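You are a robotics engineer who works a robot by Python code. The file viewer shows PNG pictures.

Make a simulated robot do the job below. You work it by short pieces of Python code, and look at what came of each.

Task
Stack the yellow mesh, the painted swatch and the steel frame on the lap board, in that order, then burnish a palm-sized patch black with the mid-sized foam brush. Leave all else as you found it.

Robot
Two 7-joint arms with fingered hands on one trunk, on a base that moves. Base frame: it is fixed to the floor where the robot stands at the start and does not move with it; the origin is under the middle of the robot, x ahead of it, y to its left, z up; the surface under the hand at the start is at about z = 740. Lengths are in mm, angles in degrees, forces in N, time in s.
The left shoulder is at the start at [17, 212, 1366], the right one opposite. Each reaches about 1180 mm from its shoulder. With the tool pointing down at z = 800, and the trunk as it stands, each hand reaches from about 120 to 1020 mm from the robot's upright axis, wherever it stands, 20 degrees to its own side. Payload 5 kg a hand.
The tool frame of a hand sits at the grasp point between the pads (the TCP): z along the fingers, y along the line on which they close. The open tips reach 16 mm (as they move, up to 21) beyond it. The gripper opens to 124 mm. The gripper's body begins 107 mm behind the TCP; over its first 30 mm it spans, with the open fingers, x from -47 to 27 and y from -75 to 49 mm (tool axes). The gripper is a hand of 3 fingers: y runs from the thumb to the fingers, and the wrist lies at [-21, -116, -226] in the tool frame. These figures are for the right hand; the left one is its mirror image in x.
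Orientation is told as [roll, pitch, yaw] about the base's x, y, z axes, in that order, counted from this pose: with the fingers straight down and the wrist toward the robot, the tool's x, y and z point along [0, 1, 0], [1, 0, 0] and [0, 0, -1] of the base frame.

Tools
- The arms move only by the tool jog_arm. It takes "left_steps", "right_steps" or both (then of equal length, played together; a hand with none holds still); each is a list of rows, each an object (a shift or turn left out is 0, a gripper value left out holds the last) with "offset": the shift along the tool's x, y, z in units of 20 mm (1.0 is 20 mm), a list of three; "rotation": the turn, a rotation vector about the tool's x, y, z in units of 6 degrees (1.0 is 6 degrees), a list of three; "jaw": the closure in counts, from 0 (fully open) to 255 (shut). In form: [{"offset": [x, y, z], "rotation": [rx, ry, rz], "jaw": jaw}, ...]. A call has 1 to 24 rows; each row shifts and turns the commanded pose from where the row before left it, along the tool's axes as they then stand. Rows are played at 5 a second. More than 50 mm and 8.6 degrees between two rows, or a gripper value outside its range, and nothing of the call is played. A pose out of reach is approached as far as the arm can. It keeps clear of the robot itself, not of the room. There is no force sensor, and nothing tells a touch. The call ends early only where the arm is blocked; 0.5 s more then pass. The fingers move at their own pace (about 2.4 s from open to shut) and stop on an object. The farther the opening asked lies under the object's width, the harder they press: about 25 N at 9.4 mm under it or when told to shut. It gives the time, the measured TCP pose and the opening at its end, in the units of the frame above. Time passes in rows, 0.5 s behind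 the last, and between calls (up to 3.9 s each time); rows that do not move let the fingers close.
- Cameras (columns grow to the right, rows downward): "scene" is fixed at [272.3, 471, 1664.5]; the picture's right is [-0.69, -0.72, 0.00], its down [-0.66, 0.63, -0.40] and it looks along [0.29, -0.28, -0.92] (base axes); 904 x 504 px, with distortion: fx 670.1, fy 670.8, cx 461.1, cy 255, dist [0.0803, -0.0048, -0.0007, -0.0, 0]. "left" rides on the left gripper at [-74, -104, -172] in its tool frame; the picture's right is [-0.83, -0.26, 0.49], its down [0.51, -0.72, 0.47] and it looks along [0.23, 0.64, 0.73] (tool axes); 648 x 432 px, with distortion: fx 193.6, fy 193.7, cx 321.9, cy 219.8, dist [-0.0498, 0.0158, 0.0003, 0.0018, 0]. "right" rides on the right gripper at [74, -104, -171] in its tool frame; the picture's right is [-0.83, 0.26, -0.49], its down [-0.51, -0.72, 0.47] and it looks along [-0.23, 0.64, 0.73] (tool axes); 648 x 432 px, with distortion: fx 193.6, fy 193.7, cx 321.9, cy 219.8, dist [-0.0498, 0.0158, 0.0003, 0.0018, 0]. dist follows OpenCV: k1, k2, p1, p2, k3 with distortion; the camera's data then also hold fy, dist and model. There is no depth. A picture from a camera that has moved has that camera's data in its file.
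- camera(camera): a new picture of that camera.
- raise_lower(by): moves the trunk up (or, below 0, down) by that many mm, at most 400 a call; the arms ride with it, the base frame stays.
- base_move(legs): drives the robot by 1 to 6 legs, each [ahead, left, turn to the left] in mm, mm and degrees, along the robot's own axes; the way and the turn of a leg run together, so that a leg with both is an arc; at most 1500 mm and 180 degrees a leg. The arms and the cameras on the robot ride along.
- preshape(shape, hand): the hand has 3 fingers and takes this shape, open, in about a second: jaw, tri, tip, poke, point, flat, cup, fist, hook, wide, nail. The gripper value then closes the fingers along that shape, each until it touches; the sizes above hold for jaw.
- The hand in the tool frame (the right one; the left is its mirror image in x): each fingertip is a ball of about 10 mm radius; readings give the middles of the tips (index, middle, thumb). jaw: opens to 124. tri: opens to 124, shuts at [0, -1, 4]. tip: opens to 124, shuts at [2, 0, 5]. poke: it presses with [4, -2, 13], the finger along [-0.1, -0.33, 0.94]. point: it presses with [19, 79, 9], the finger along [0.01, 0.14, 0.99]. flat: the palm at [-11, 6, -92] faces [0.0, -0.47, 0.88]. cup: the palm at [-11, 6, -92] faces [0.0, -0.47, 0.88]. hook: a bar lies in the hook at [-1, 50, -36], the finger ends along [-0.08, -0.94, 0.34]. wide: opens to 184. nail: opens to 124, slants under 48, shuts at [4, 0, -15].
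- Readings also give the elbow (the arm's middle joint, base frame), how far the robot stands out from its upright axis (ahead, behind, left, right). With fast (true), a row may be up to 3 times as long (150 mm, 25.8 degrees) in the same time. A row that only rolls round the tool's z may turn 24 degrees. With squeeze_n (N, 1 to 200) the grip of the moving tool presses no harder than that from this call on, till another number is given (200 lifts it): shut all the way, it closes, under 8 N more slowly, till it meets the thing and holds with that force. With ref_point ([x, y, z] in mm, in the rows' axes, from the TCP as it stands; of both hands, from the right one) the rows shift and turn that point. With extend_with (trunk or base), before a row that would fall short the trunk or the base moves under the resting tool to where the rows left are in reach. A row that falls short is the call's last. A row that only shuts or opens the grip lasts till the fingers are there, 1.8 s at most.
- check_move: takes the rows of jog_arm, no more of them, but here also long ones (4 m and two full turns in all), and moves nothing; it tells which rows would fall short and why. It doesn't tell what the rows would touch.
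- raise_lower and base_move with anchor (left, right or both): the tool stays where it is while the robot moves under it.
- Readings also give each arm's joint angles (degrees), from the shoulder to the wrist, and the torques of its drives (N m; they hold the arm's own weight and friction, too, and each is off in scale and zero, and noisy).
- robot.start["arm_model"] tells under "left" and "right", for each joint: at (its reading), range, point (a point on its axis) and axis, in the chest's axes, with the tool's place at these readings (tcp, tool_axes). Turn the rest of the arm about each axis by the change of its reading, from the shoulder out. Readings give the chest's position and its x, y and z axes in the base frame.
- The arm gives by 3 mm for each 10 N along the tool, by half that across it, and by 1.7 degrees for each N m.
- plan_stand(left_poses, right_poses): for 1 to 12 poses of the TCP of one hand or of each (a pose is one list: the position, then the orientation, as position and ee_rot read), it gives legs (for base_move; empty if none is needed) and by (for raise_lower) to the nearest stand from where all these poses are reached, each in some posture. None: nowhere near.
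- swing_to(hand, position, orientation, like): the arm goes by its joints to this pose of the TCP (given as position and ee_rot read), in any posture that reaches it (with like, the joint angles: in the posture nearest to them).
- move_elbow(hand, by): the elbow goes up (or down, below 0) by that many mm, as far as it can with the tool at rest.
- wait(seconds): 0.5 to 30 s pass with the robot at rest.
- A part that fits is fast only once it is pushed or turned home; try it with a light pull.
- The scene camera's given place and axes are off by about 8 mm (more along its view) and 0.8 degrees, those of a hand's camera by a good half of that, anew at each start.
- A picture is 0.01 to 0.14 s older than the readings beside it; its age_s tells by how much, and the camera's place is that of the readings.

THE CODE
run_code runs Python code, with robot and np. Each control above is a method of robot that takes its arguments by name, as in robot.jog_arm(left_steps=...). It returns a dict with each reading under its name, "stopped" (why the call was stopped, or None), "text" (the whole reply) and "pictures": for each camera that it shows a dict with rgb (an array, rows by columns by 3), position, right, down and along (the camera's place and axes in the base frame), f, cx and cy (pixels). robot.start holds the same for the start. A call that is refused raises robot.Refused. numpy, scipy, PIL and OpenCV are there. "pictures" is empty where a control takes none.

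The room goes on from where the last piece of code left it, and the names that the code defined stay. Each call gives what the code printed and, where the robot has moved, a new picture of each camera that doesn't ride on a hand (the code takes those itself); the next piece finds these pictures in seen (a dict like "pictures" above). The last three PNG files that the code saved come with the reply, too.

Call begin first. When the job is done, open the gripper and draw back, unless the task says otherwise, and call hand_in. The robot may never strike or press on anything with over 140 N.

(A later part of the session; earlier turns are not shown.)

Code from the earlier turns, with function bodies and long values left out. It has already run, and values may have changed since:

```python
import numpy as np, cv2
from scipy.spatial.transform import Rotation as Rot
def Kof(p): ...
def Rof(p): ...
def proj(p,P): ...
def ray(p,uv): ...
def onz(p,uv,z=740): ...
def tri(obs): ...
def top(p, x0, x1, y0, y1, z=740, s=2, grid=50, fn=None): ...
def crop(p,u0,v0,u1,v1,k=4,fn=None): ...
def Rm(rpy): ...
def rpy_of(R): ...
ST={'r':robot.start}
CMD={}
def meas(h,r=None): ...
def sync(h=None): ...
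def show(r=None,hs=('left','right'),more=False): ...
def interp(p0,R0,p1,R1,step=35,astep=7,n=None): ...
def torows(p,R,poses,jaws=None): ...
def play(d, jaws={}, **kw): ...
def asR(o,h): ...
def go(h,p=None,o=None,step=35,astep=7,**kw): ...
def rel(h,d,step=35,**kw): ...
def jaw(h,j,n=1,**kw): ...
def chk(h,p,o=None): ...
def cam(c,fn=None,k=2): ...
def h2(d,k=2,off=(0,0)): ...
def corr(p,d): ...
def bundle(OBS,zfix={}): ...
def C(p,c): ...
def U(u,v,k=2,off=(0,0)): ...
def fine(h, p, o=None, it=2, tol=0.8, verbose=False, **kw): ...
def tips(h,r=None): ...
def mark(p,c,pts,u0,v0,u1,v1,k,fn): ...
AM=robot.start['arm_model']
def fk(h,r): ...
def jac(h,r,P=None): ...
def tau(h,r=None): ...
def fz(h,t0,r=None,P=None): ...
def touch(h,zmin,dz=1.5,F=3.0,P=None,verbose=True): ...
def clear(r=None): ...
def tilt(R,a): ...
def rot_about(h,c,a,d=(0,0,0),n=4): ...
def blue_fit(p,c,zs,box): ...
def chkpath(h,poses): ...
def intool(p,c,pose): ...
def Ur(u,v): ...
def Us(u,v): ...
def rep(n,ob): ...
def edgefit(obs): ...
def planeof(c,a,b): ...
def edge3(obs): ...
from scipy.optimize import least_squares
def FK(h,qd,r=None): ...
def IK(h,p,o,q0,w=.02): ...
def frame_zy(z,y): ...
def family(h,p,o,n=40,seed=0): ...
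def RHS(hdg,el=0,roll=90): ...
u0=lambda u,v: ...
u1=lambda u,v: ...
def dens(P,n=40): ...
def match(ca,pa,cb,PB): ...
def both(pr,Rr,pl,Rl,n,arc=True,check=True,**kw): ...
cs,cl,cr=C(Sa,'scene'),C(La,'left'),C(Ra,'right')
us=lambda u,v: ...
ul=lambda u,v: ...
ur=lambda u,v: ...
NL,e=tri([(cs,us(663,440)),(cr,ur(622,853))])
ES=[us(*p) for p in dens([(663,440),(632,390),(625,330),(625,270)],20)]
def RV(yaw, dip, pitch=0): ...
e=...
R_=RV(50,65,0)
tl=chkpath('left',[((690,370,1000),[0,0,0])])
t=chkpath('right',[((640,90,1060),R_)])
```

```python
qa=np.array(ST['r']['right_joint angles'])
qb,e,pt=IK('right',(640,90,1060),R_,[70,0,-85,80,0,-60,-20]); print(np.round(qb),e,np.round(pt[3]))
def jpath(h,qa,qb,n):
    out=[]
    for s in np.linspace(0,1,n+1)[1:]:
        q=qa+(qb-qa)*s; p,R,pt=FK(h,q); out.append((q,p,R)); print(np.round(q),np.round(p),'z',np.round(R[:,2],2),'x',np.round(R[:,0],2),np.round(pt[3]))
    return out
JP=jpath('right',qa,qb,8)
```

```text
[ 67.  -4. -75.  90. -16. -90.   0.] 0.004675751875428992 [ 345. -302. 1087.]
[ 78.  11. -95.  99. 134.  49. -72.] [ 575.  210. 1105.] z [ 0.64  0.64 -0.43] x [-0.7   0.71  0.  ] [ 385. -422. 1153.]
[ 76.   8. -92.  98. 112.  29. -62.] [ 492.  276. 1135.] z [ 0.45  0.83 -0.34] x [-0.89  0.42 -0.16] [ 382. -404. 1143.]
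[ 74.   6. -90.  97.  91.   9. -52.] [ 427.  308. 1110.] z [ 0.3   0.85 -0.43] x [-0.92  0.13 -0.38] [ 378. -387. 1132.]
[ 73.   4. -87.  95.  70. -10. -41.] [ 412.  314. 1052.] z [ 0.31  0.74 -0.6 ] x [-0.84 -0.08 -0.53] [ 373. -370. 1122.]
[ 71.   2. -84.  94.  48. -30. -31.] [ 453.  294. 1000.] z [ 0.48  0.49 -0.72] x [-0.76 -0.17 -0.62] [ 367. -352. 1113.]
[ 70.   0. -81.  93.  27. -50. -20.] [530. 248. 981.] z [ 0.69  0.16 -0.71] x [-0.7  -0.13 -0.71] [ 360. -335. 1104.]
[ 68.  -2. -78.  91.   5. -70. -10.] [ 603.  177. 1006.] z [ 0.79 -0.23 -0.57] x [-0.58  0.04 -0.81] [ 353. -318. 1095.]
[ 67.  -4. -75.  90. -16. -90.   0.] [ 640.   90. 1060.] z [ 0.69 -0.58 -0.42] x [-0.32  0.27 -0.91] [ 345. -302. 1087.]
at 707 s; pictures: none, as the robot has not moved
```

```python
def IKpos(h,p,q0,free=(0,1,2,3)):
    q0=np.array(q0,float); free=list(free)
    def f(x):
        q=q0.copy(); q[free]=x; return np.r_[FK(h,q)[0]-np.array(p),.02*(x-q0[free])]
    s=least_squares(f,q0[free]); q=q0.copy(); q[free]=s.x; return q
qs=IKpos('right',(640,110,1030),[65,15,-85,100,140,8,-95]); p,Rs,pt=FK('right',qs); print(np.round(qs),np.round(p),np.round(Rs,2),np.round(pt[3]),np.round(pt[5]))
print(chkpath('right',[(p,Rs)])[:200])
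```

```text
[ 69.  22. -80.  93. 140.   8. -95.] [ 640.  110. 1030.] [[-0.85  0.12  0.52]
 [ 0.47  0.63  0.62]
 [-0.25  0.77 -0.59]] [ 340. -513. 1111.] [ 528. -113. 1079.]
every row is in reach
right fingertips at the last pose, as now bent (base frame): [[641.0, 119.0, 1033.0], [614.0, 57.0, 1075.0], [643.0, 104.0, 1023.0]]
at 707 s; pictures: scene
```

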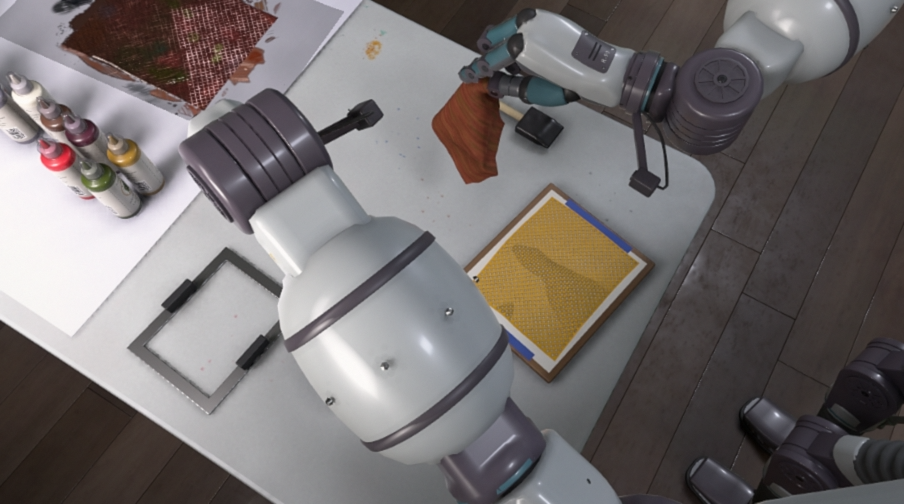

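```python
go('right',p,Rs,step=8,astep=4); show(hs=('right',),more=True)
qa=np.array(ST['r']['right_joint angles'])
qb=qa.copy(); qb[4]-=160; qb[6]+=160; qb[5]=-max(abs(qa[5]),10)
JP=jpath('right',qa,qb,6)
```

```text
right [640.3, 108.9, 1031.7] [-22.5, -50.0, 78.5] w 0.3 tip err [ 0.3 -1.1  1.7]
   q [80.8, 22.2, -95.6, 93.0, 119.1, 17.3, -62.8] tau [49.99, -5.2, 15.58, 5.67, -0.42, 0.99, -0.23] elb [373.4, -516.6, 1188.5] tips [[3.7, 5.8, 5.8], [-12.8, -3.0, -70.8], [-2.7, -10.2, 4.3]]
[ 81.  22. -96.  93.  92.  12. -36.] [ 606.  121. 1029.] z [ 0.41  0.68 -0.61] x [-0.91  0.34 -0.23] [ 376. -517. 1188.]
[ 81.  22. -96.  93.  66.   6.  -9.] [ 583.  122. 1008.] z [ 0.33  0.66 -0.67] x [-0.95  0.24 -0.22] [ 376. -517. 1188.]
[ 81.  22. -96.  93.  39.   0.  17.] [582. 113. 984.] z [ 0.31  0.59 -0.74] x [-0.95  0.23 -0.22] [ 376. -517. 1188.]
[ 81.  22. -96.  93.  12.  -6.  44.] [601. 102. 971.] z [ 0.36  0.52 -0.77] x [-0.93  0.29 -0.23] [ 376. -517. 1188.]
[ 81.  22. -96.  93. -14. -12.  71.] [629.  95. 979.] z [ 0.44  0.5  -0.75] x [-0.88  0.4  -0.26] [ 376. -517. 1188.]
[ 81.  22. -96.  93. -41. -17.  97.] [ 651.   96. 1010.] z [ 0.53  0.54 -0.66] x [-0.83  0.5  -0.26] [ 376. -517. 1188.]
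at 709 s; pictures: scene
```

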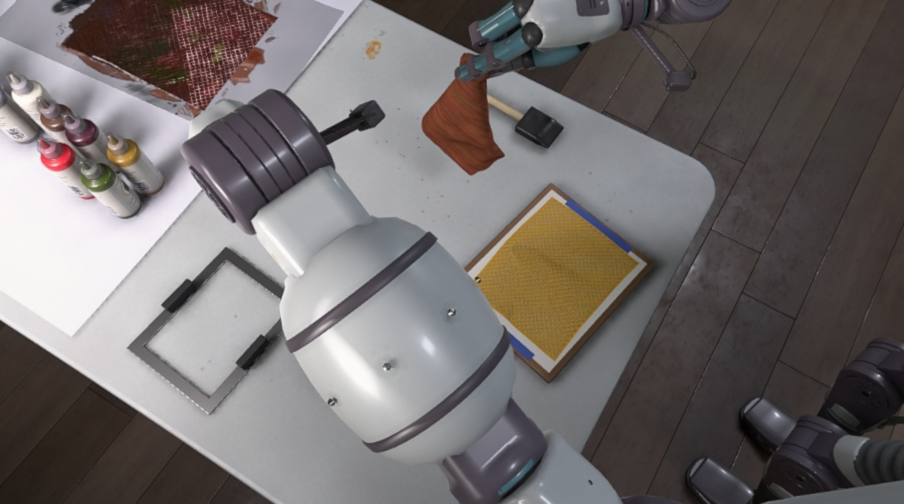

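```python
rel('right',[0,0,20],step=10)
qa=np.array(ST['r']['right_joint angles']); qb=qa.copy(); qb[4]-=160; qb[6]+=160; qb[5]=-max(abs(qa[5]),10)
pb,Rb,_=FK('right',qb)
ST['r']=robot.swing_to(hand='right',position=[float(v) for v in pb],orientation=[float(v) for v in rpy_of(Rb)],like=[float(v) for v in qb]); sync('right')
show(hs=('right',),more=True)
t=chkpath('right',[((640,90,1060),R_)]); print(t[:300])
if t.startswith('every'):
    go('right',(640,90,1060),R_,step=8,astep=3)
    robot.wait(seconds=4)
    show(more=True); clear()
    Sa=cam('scene','s.png'); La=cam('left','l.png'); Ra=cam('right','r.png')
```

```text
right [651.1, 96.2, 1030.1] [-21.7, -45.0, 75.7] w 0.3 tip err [0. 0. 0.]
   q [83.3, 22.6, -96.3, 94.2, -38.9, -16.9, 97.2] tau [51.14, -3.77, 15.73, 5.08, -0.31, -1.35, -0.3] elb [379.4, -518.3, 1205.4] tips [[3.7, 5.8, 5.8], [-12.8, -3.0, -70.8], [-2.7, -10.2, 4.3]]
every row is in reach
right fingertips at the last pose, as now bent (base frame): [[646.0, 92.0, 1054.0], [592.0, 126.0, 1102.0], [636.0, 80.0, 1060.0]]
left [692.6, 369.3, 999.6] [-0.1, -0.3, 0.0] w 30.9 jaw err [ 2.6 -0.7 -0.4]
   q [41.9, 43.5, -5.9, 86.6, 43.4, -76.1, 2.1] tau [29.82, 23.95, 10.64, 10.69, 0.0, 1.14, 0.08] elb [160.3, 382.7, 1072.5] tips [[-7.9, 25.3, 5.0], [16.6, 25.9, 5.1], [0.8, -28.0, 3.5]]
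right [639.2, 90.3, 1061.1] [-65.2, -0.2, 49.6] w 0.3 tip err [-0.8  0.3  1.1]
   q [100.8, -6.1, -111.2, 89.9, 19.3, -89.2, 37.8] tau [49.39, -2.62, 14.63, 0.2, -2.56, -1.14, -0.3] elb [425.6, -283.4, 1336.0] tips [[3.7, 5.8, 5.8], [-12.8, -3.0, -70.8], [-2.0, -10.6, 3.6]]
left elbow [ 160.3  382.7 1072.5]  right elbow [ 425.6 -283.4 1336. ]
at 729 s; pictures: scene, s.png, l.png, r.png
```

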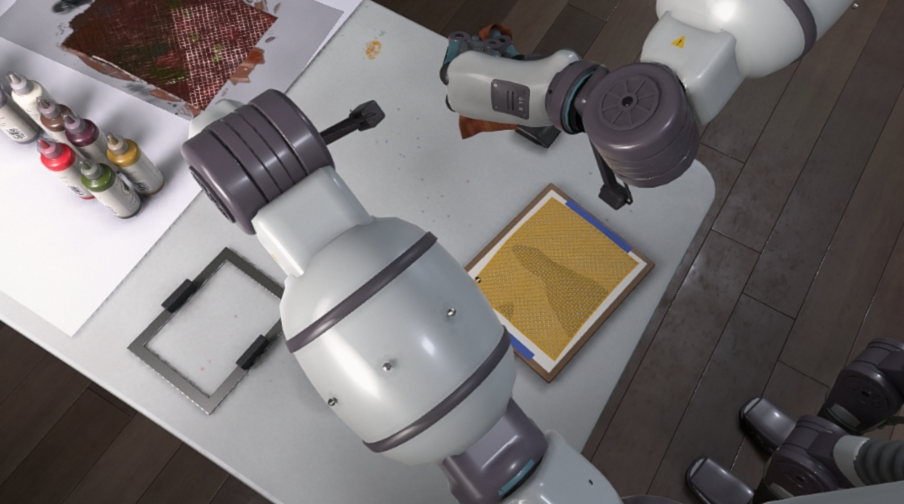

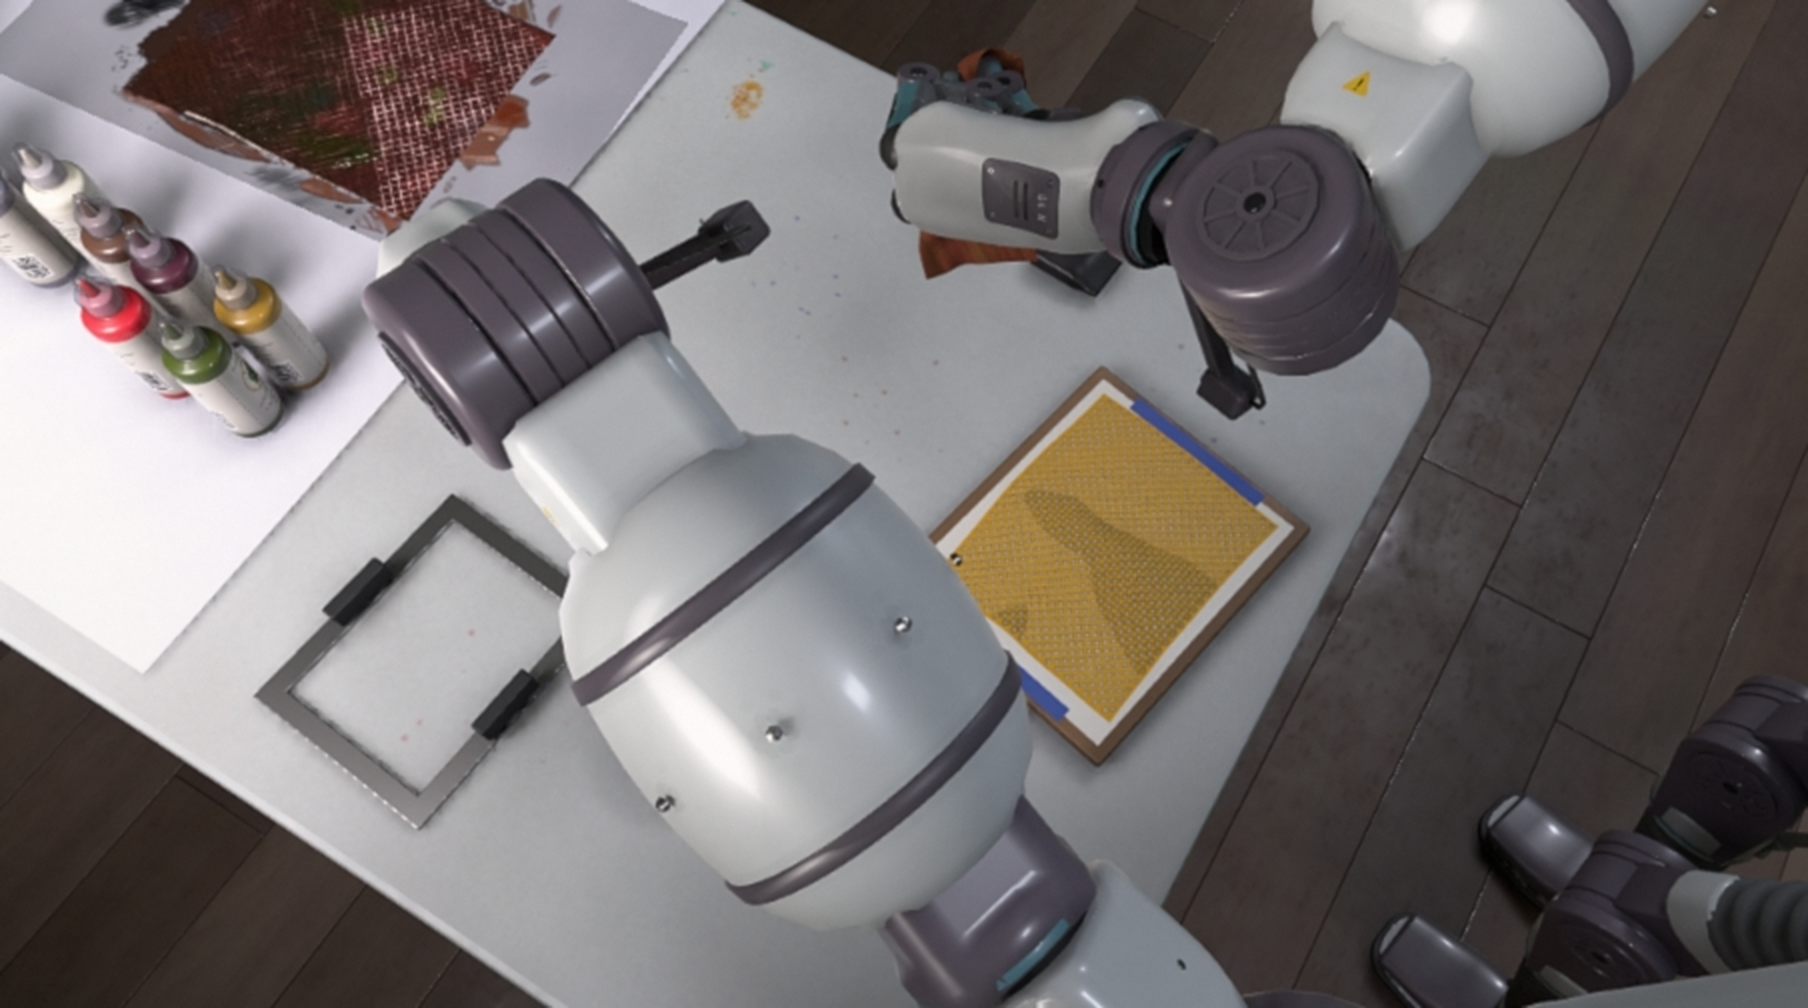

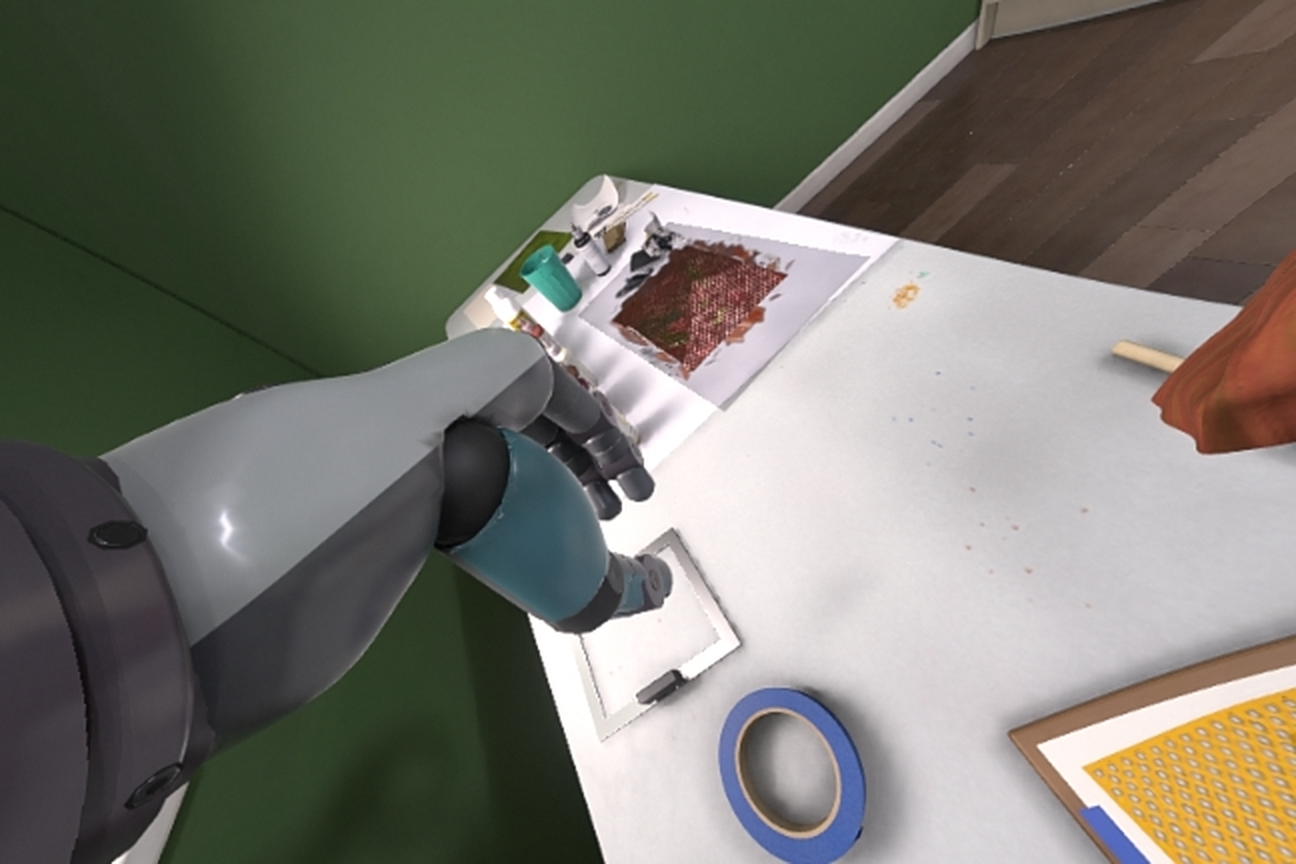

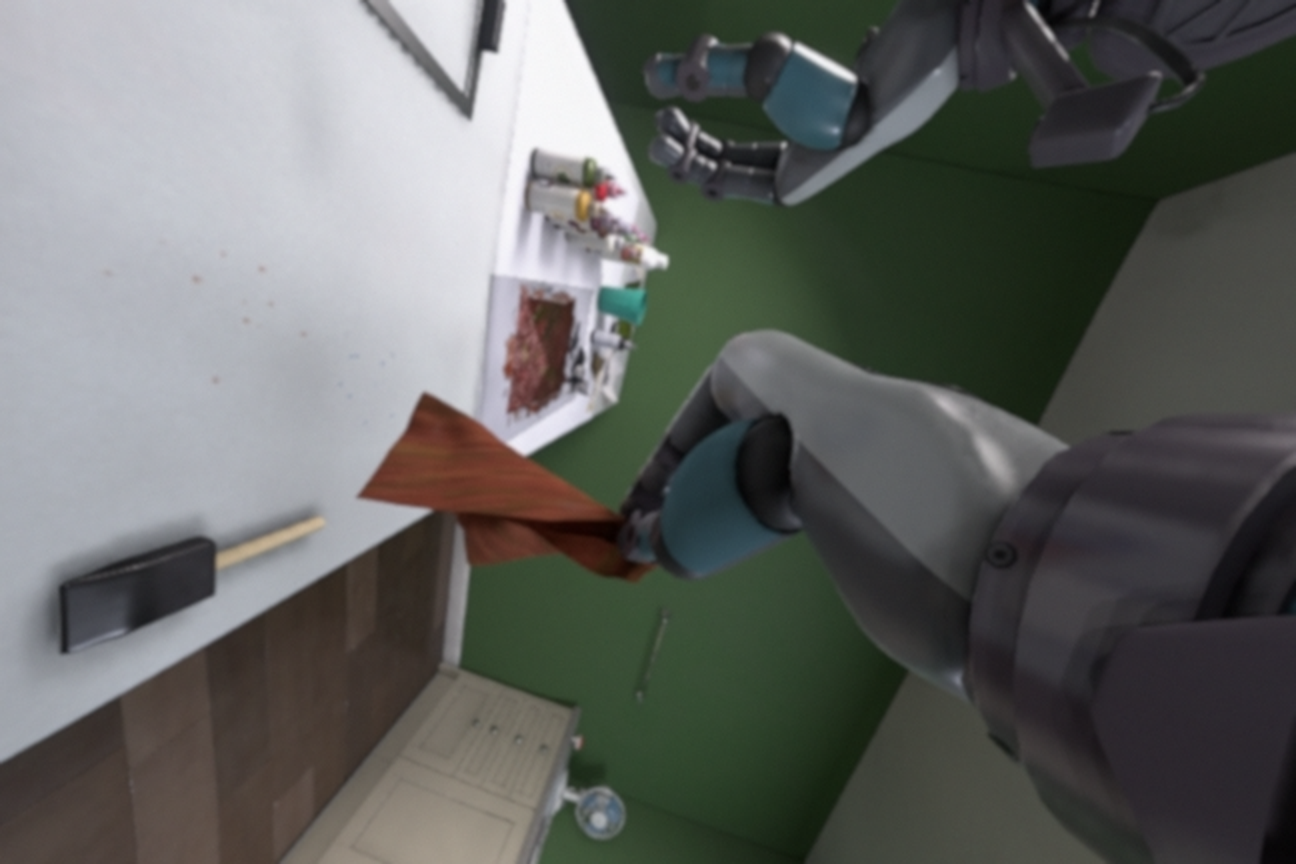

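```python
t=chkpath('left',[((690,300,930),[0,-20,-20])]); print(t[:40])
if t.startswith('every'):
    go('left',(690,300,930),[0,-20,-20],step=20); clear()
    Sa=cam('scene'); La=cam('left','l.png'); Ra=cam('right')
    crop(Ra,170,180,340,310,6,'r.png')
    cs,cl,cr=C(Sa,'scene'),C(La,'left'),C(Ra,'right'); print(np.round(cl['position']),np.round(cr['position']))
```

```text
every row is in reach
left fingertips at
left elbow [  88.5  358.7 1011.8]  right elbow [ 425.4 -284.3 1333.2] 
[ 522.  280. 1054.] [ 425.  135. 1073.]
at 731 s; pictures: scene, l.png, r.png
```

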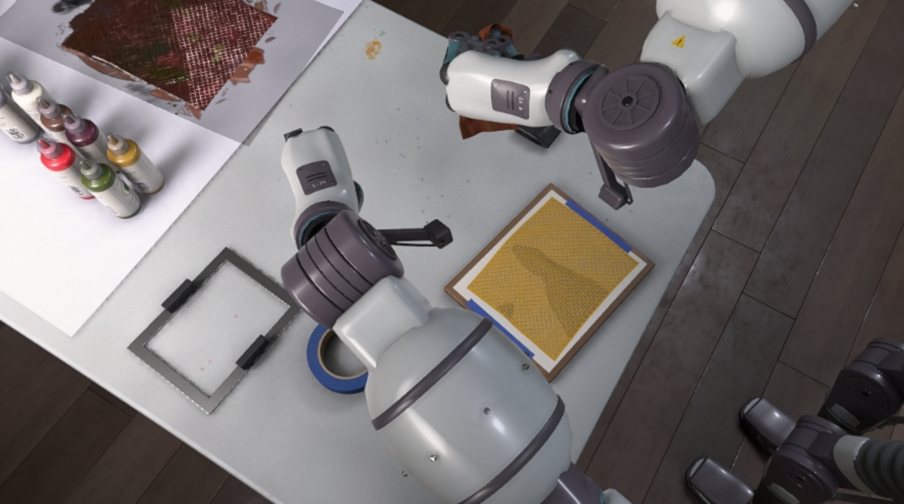

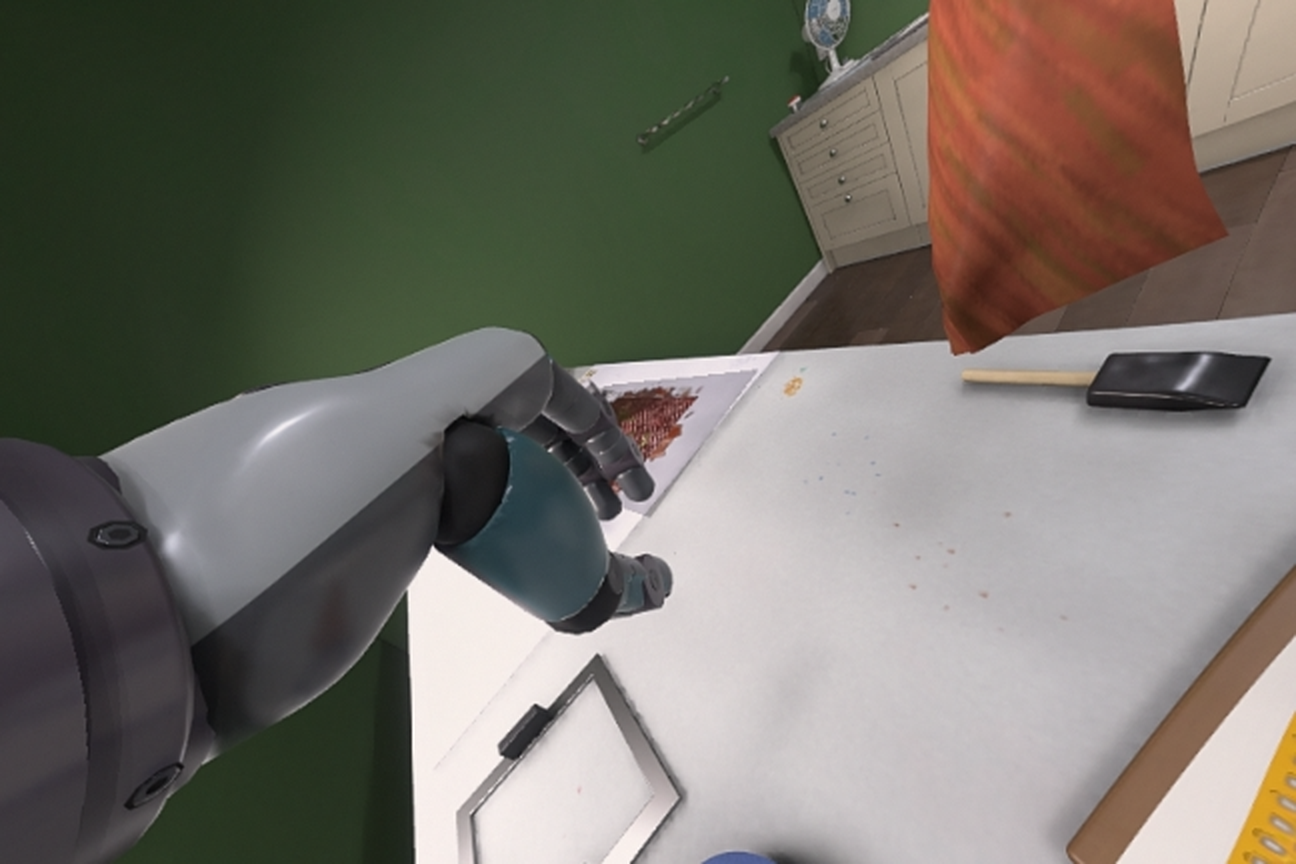

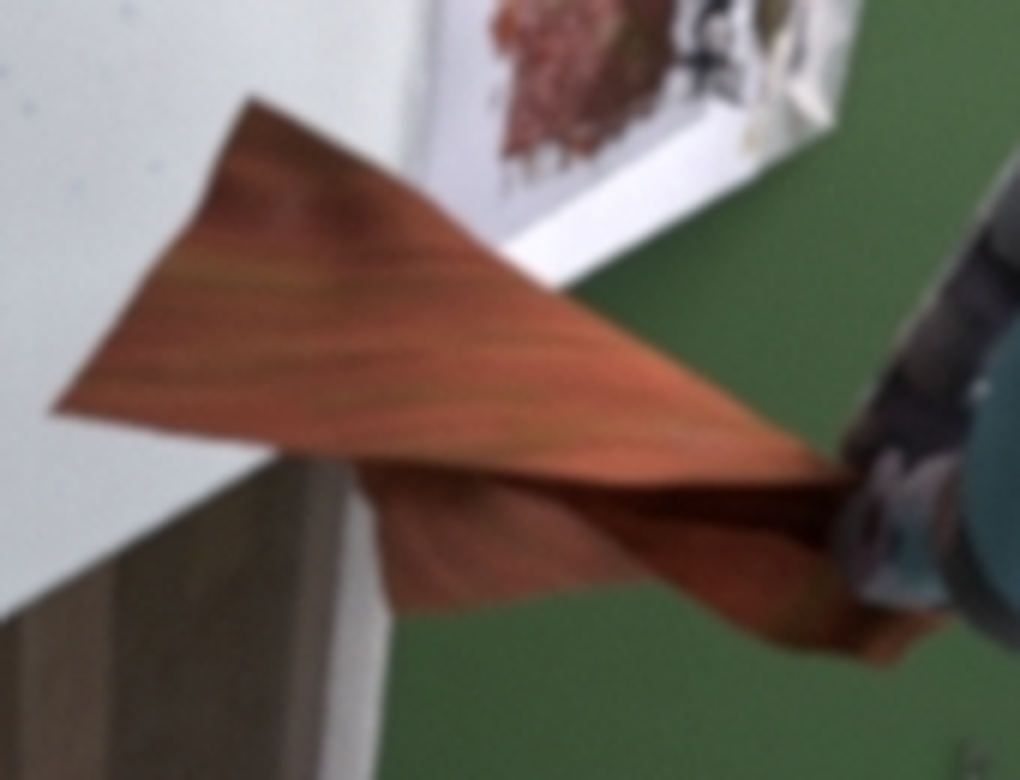

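```python
ur=lambda u,v:U(u,v,6,(170,180)); ul=lambda u,v:U(u,v,2)
NL,e=tri([(cl,ul(1229,234)),(cr,ur(47,412))]); print('NL',NL,e)
print('mid',tri([(cl,ul(953,355)),(cr,ur(250,94))]))
EL=[ul(*p) for p in dens([(1229,234),(1130,276),(1030,320),(980,349),(953,355)],20)]
for X,e in match(cr,[ur(*p) for p in [(100,345),(150,272),(200,212)]],cl,EL): print(np.round(X,1),round(e,2),round(np.linalg.norm(X-NL)),np.round((X-NL)/np.linalg.norm(X-NL),2))
EL=[ul(*p) for p in dens([(1229,234),(1198,170),(1186,100),(1175,0)],20)]
for X,e in match(cr,[ur(*p) for p in [(160,430),(280,450),(400,460),(520,475),(640,487)]],cl,EL): print(np.round(X,1),round(e,2),round(np.linalg.norm(X-NL)),np.round((X-NL)/np.linalg.norm(X-NL),2))
print(np.linalg.norm(NL-meas('right')[0]))
```

```text
NL [589.69  71.71 931.26] [array([1.1, 1.1]), array([1.1, 0.4])]
mid (array([643.84, 126.29, 913.69]), [array([1.6, 2.4]), array([2.2, 1.1])])
[585.4  85.8 940.1] 0.59 17 [-0.25  0.82  0.52]
[580.9  99.8 948.6] 0.17 34 [-0.26  0.82  0.51]
[605.3 106.7 935.4] 0.0 39 [0.41 0.91 0.11]
[594.1  73.1 946.5] 0.17 16 [0.28 0.09 0.96]
[598.5  74.5 964.8] 0.17 35 [0.25 0.08 0.96]
[600.6  78.2 984.2] 0.0 54 [0.2  0.12 0.97]
[ 602.8   81.1 1003.5] 0.14 74 [0.18 0.13 0.98]
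[ 603.1   85.4 1015.5] 18.05 86 [0.16 0.16 0.98]
140.48807545119226
at 731 s; pictures: none, as the robot has not moved
```

```python
def LHS(hdg,el=0,roll=90): return RHS(hdg,el,-roll)
PR0=meas('right')[0].copy(); u_=np.array([.69,.69,-.22]); mv=np.array([.25,.08,.96])
PIN=NL+20*u_+22*mv; print(PIN)
for dyaw,pr in ((0,(640,90,1060)),(-15,(660,90,1075)),(-20,(680,90,1075)),(-25,(680,60,1075))):
    Q=Rot.from_euler('z',dyaw,degrees=True).as_matrix(); Rr=Q@CMD['right'][1]; P=np.array(pr)+Q@(PIN-PR0)
    q,e,pt=IK('right',pr,Rr,ST['r']['right_joint angles']); print(dyaw,'R',np.round(q),round(e,1),np.round(pt[3]),np.round(pt[5]))
    for dh in (-25,-15):
        Rl=LHS(45+dyaw+dh,10,80)
        q,e,pt=IK('left',P,Rl,[45,0,60,70,-100,80,0]); print('   L',45+dyaw+dh,np.round(P),np.round(q),round(e,1),np.round(pt[3]),np.round(pt[5]))
print(ST['r']['left_joint angles'],AM['left']['range'])
```

```text
[608.99  87.27 947.98]
0 R [ 101.   -6. -111.   90.   19.  -89.   38.] 0.0 [ 424. -286. 1334.] [ 416.  127. 1175.]
   L 20 [609.  87. 947.] [ 15. -23.   8.  88.  47.  53.  12.] 0.0 [   7. -127.  917.] [445. -90. 867.]
   L 30 [609.  87. 947.] [ 19. -23.   7.  83.  50.  66.   8.] 0.0 [  39. -128.  923.] [ 479. -116.  867.]
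-15 R [  99.  -12. -108.   77.   24.  -97.   37.] 0.0 [ 412. -237. 1323.] [ 453.  184. 1190.]
   L 5 [630.  95. 962.] [ 13. -23.  13.  95.  40.  32.  22.] 0.0 [  -7. -124.  915.] [425. -34. 882.]
   L 15 [630.  95. 962.] [ 15. -23.  10.  90.  46.  45.  13.] 0.0 [  13. -126.  917.] [451. -67. 882.]
-20 R [  98.  -15. -107.   70.   25.  -97.   37.] 0.0 [ 405. -216. 1316.] [ 482.  201. 1190.]
   L 0 [650.  98. 962.] [ 15. -23.  16.  94.  33.  25.  30.] 0.1 [   7. -122.  915.] [435. -13. 882.]
   L 10 [650.  98. 962.] [ 17. -23.  13.  90.  43.  38.  17.] 0.0 [  23. -124.  918.] [458. -48. 882.]
-25 R [  98.  -13. -107.   70.   26. -101.   38.] 0.0 [ 408. -229. 1314.] [ 492.  188. 1190.]
   L -5 [651.  70. 962.] [ 13. -23.  15.  95.  28.  22.  36.] 0.1 [  -2. -123.  915.] [427. -21. 882.]
   L 5 [651.  70. 962.] [ 15. -23.  11.  91.  41.  35.  20.] 0.0 [  10. -125.  917.] [447. -58. 882.]
[27.5, 39.7, -0.3, 89.5, 61.3, -51.0, -24.9] [[-66.0, 170.0], [-23.0, 147.0], [-147.0, 147.0], [2.0, 144.0], [-164.0, 164.0], [-115.0, 115.0], [-172.0, 172.0]]
at 731 s; pictures: none, as the robot has not moved
```

```python
Q=Rot.from_euler('z',-20,degrees=True).as_matrix(); Rr=Q@CMD['right'][1]
go('left',(660,300,930),[0,-30,-15],step=20)
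ST['r']=robot.preshape(shape='tip',hand='left'); jaw('left',195,2)
t=chkpath('right',[((680,90,1075),Rr)]); print(t[:40])
if t.startswith('every'):
    go('right',(680,90,1075),Rr,step=6,astep=2.5)
    path=[((620,230,930),LHS(-15,-25,35)),((580,140,935),LHS(0,0,70)),((575,95,945),LHS(5,8,80))]
    t=chkpath('left',path); print(t[:400])
show(more=True); clear()
```

```text
every row is in reach
right fingertips a
every row is in reach
left fingertips at the last pose, as now bent (base frame): [[578.0, 117.0, 950.0], [522.0, 87.0, 923.0], [583.0, 70.0, 941.0]]
left [659.7, 299.9, 928.1] [-0.5, -30.2, -14.8] w 28.6 tip err [-0.3 -0.1 -1.9]
   q [17.5, 36.4, 7.1, 96.6, 60.6, -41.0, -24.9] tau [19.09, 23.69, 9.03, 12.09, 0.68, 1.57, 0.06] elb [27.2, 342.6, 980.9] tips [[-0.8, 24.1, 4.5], [13.5, -4.2, -57.3], [0.3, -24.9, 3.5]]
right [678.9, 92.1, 1074.5] [-65.0, -0.1, 29.7] w 0.3 tip err [-1.1  2.1 -0.5]
   q [89.5, -13.0, -96.3, 69.7, 11.3, -100.9, 27.7] tau [50.56, -10.9, 12.77, 3.15, -2.67, -0.55, -0.32] elb [399.1, -228.4, 1252.6] tips [[3.7, 5.8, 5.8], [-12.8, -3.0, -70.8], [-2.0, -10.6, 3.6]]
left elbow [ 27.2 342.6 980.9]  right elbow [ 399.1 -228.4 1252.6]
at 739 s; pictures: scene
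```

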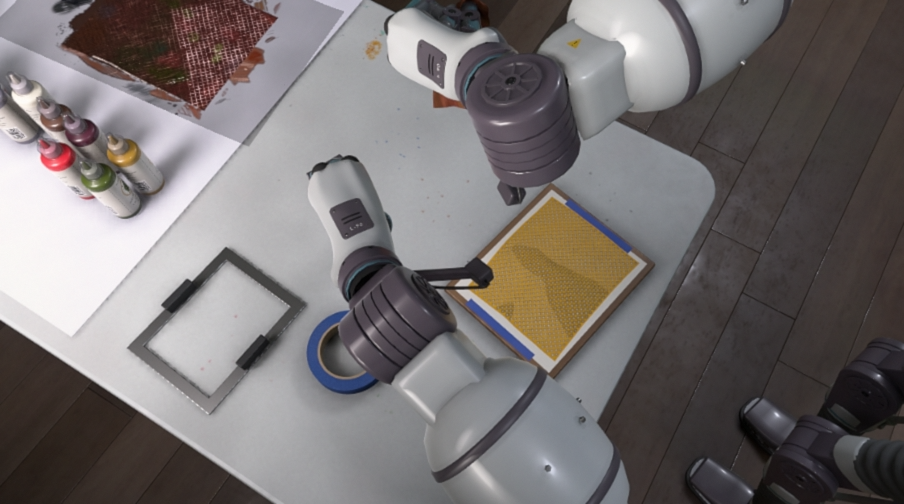

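```python
for p,o in path:
    r=go('left',p,o,step=15,astep=5); clear()
    if r['stopped']: break
robot.wait(seconds=1); show(more=True)
La=cam('left','l.png'); Ra=cam('right','r.png'); Sa=cam('scene')
cs,cl,cr=C(Sa,'scene'),C(La,'left'),C(Ra,'right'); print(np.round(cl['position']),np.round(cr['position']))
```

```text
left elbow [-66.9 176.8 894.7]  right elbow [ 399.1 -228.4 1252.6] 
left elbow [-82.3  95.4 879. ]  right elbow [ 399.1 -228.4 1252.6] 
left elbow [-56.6  83.7 876.6]  right elbow [ 399.1 -228.4 1252.6] 
left [575.9, 92.2, 947.0] [-98.2, -9.8, 96.6] w 28.5 tip err [ 0.9 -2.8  2. ]
   q [6.9, 4.9, -15.7, 100.7, 81.5, 59.0, -0.4] tau [10.74, 0.48, -1.0, 14.7, -1.79, -0.18, -0.14] elb [-56.6, 83.7, 876.6] tips [[-0.8, 24.1, 4.5], [13.5, -4.2, -57.3], [0.3, -24.9, 3.5]]
right [679.2, 90.8, 1075.9] [-65.1, -0.1, 29.8] w 0.3 tip err [-0.8  0.8  0.9]
   q [89.7, -12.9, -96.3, 69.9, 11.2, -100.9, 27.6] tau [49.73, -10.29, 12.89, 2.16, -2.24, -0.59, -0.28] elb [399.1, -228.4, 1252.6] tips [[3.7, 5.8, 5.8], [-12.8, -3.0, -70.8], [-2.0, -10.6, 3.6]]
[411. -34. 982.] [ 492.  207. 1086.]
at 749 s; pictures: scene, l.png, r.png
```

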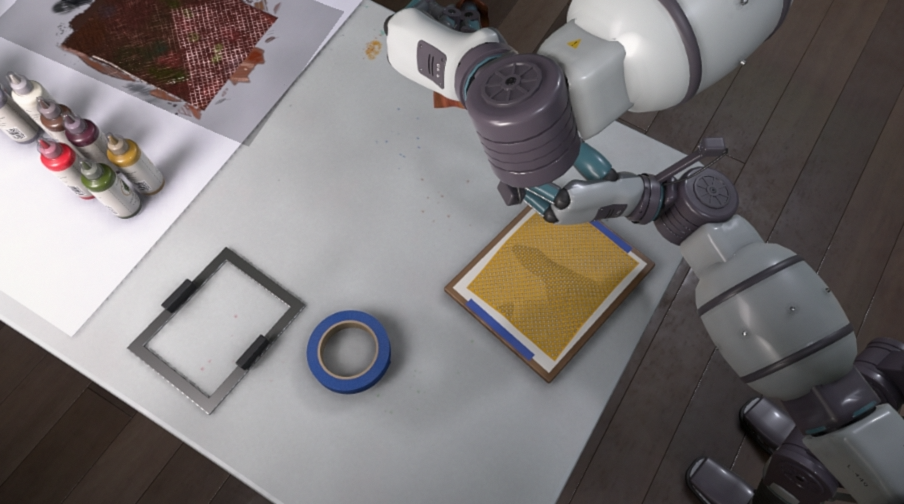

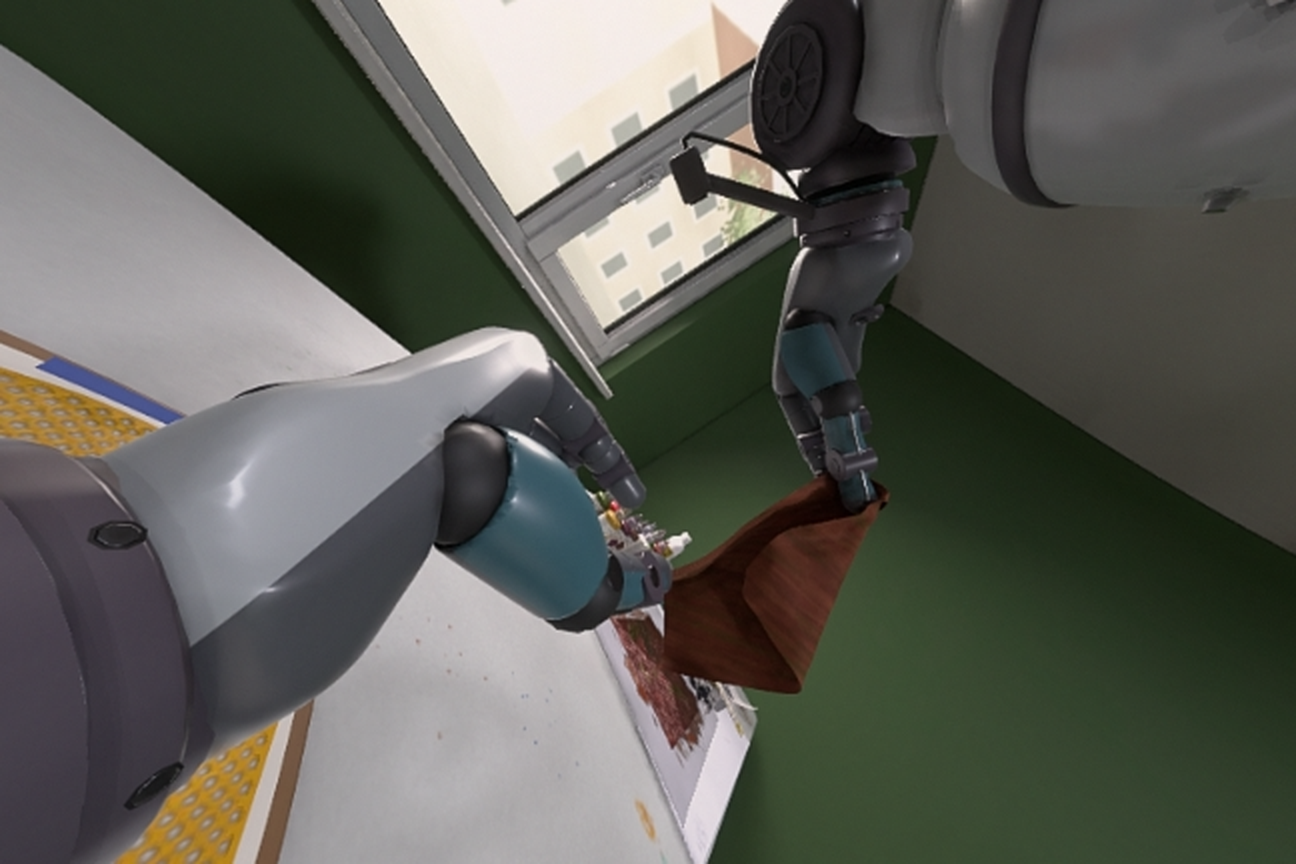

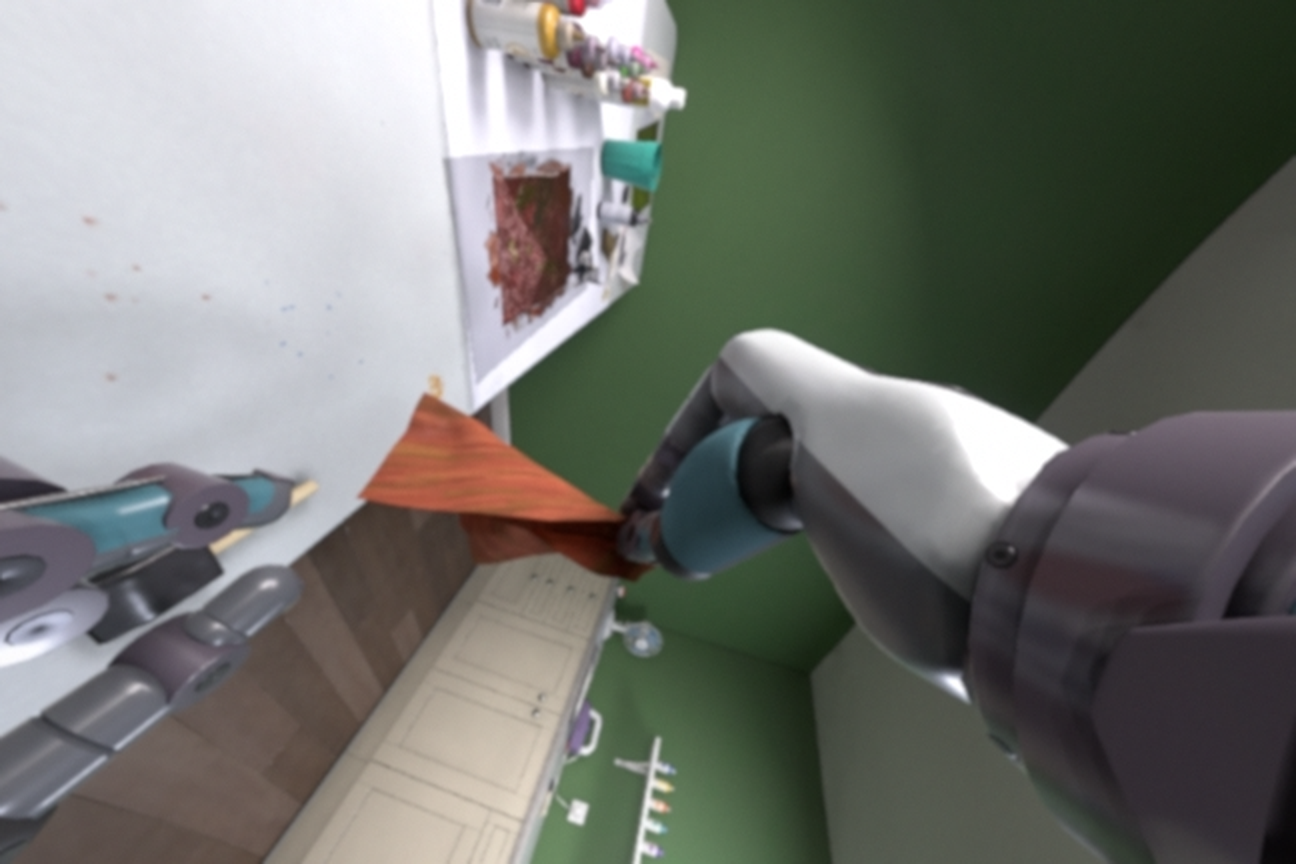

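```python
PR1=meas('right')[0]; NL1=PR1+Q@(NL-PR0); u1_=Q@u_; mv1=Q@mv; print(NL1,u1_,mv1)
PIN1=NL1+21*u1_+21*mv1; print(PIN1)
RL=LHS(10,12,82)
mark(La,'left',[NL1+t*mv1 for t in (0,20,40,60)]+[NL1+t*u1_ for t in (20,40,60)]+[PIN1],290,220,460,360,6,'s.png')
dirn=np.array([np.cos(np.radians(20)),np.sin(np.radians(20)),0])
t=chkpath('left',[(PIN1-55*dirn,RL),(PIN1,RL)]); print(t[:40])
if t.startswith('every'):
    fine('left',PIN1-55*dirn,RL,step=10); go('left',PIN1-3*RL[:,2],RL,step=7)
    show(more=True)
    La=cam('left'); Ra=cam('right')
    crop(La,270,200,450,350,6,'l.png'); crop(Ra,110,170,340,330,5,'r.png')
```

```text
[626.04  90.37 945.86] [ 0.88  0.41 -0.22] [ 0.26 -0.01  0.96]
[650.12  98.81 961.4 ]
every row is in reach
left fingertips at
left [646.9, 97.5, 961.6] [-102.2, -7.8, 101.7] w 28.5 tip err [-0.3 -0.8  0.8]
   q [20.5, 11.6, -26.2, 90.0, 89.6, 73.7, 2.9] tau [19.89, 3.51, 2.85, 13.93, -1.84, -0.2, -0.17] elb [54.7, 135.6, 894.9] tips [[-0.8, 24.1, 4.5], [13.5, -4.2, -57.3], [0.3, -24.9, 3.5]]
right [678.6, 92.1, 1075.6] [-65.1, 0.0, 29.8] w 0.3 tip err [-1.4  2.1  0.6]
   q [89.6, -12.9, -96.3, 69.8, 11.2, -100.9, 27.6] tau [50.35, -10.31, 12.73, 2.35, -2.38, -0.71, -0.32] elb [398.9, -229.7, 1251.7] tips [[3.7, 5.8, 5.8], [-12.8, -3.0, -70.8], [-2.0, -10.6, 3.6]]
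at 754 s; pictures: scene, s.png, l.png, r.png
```

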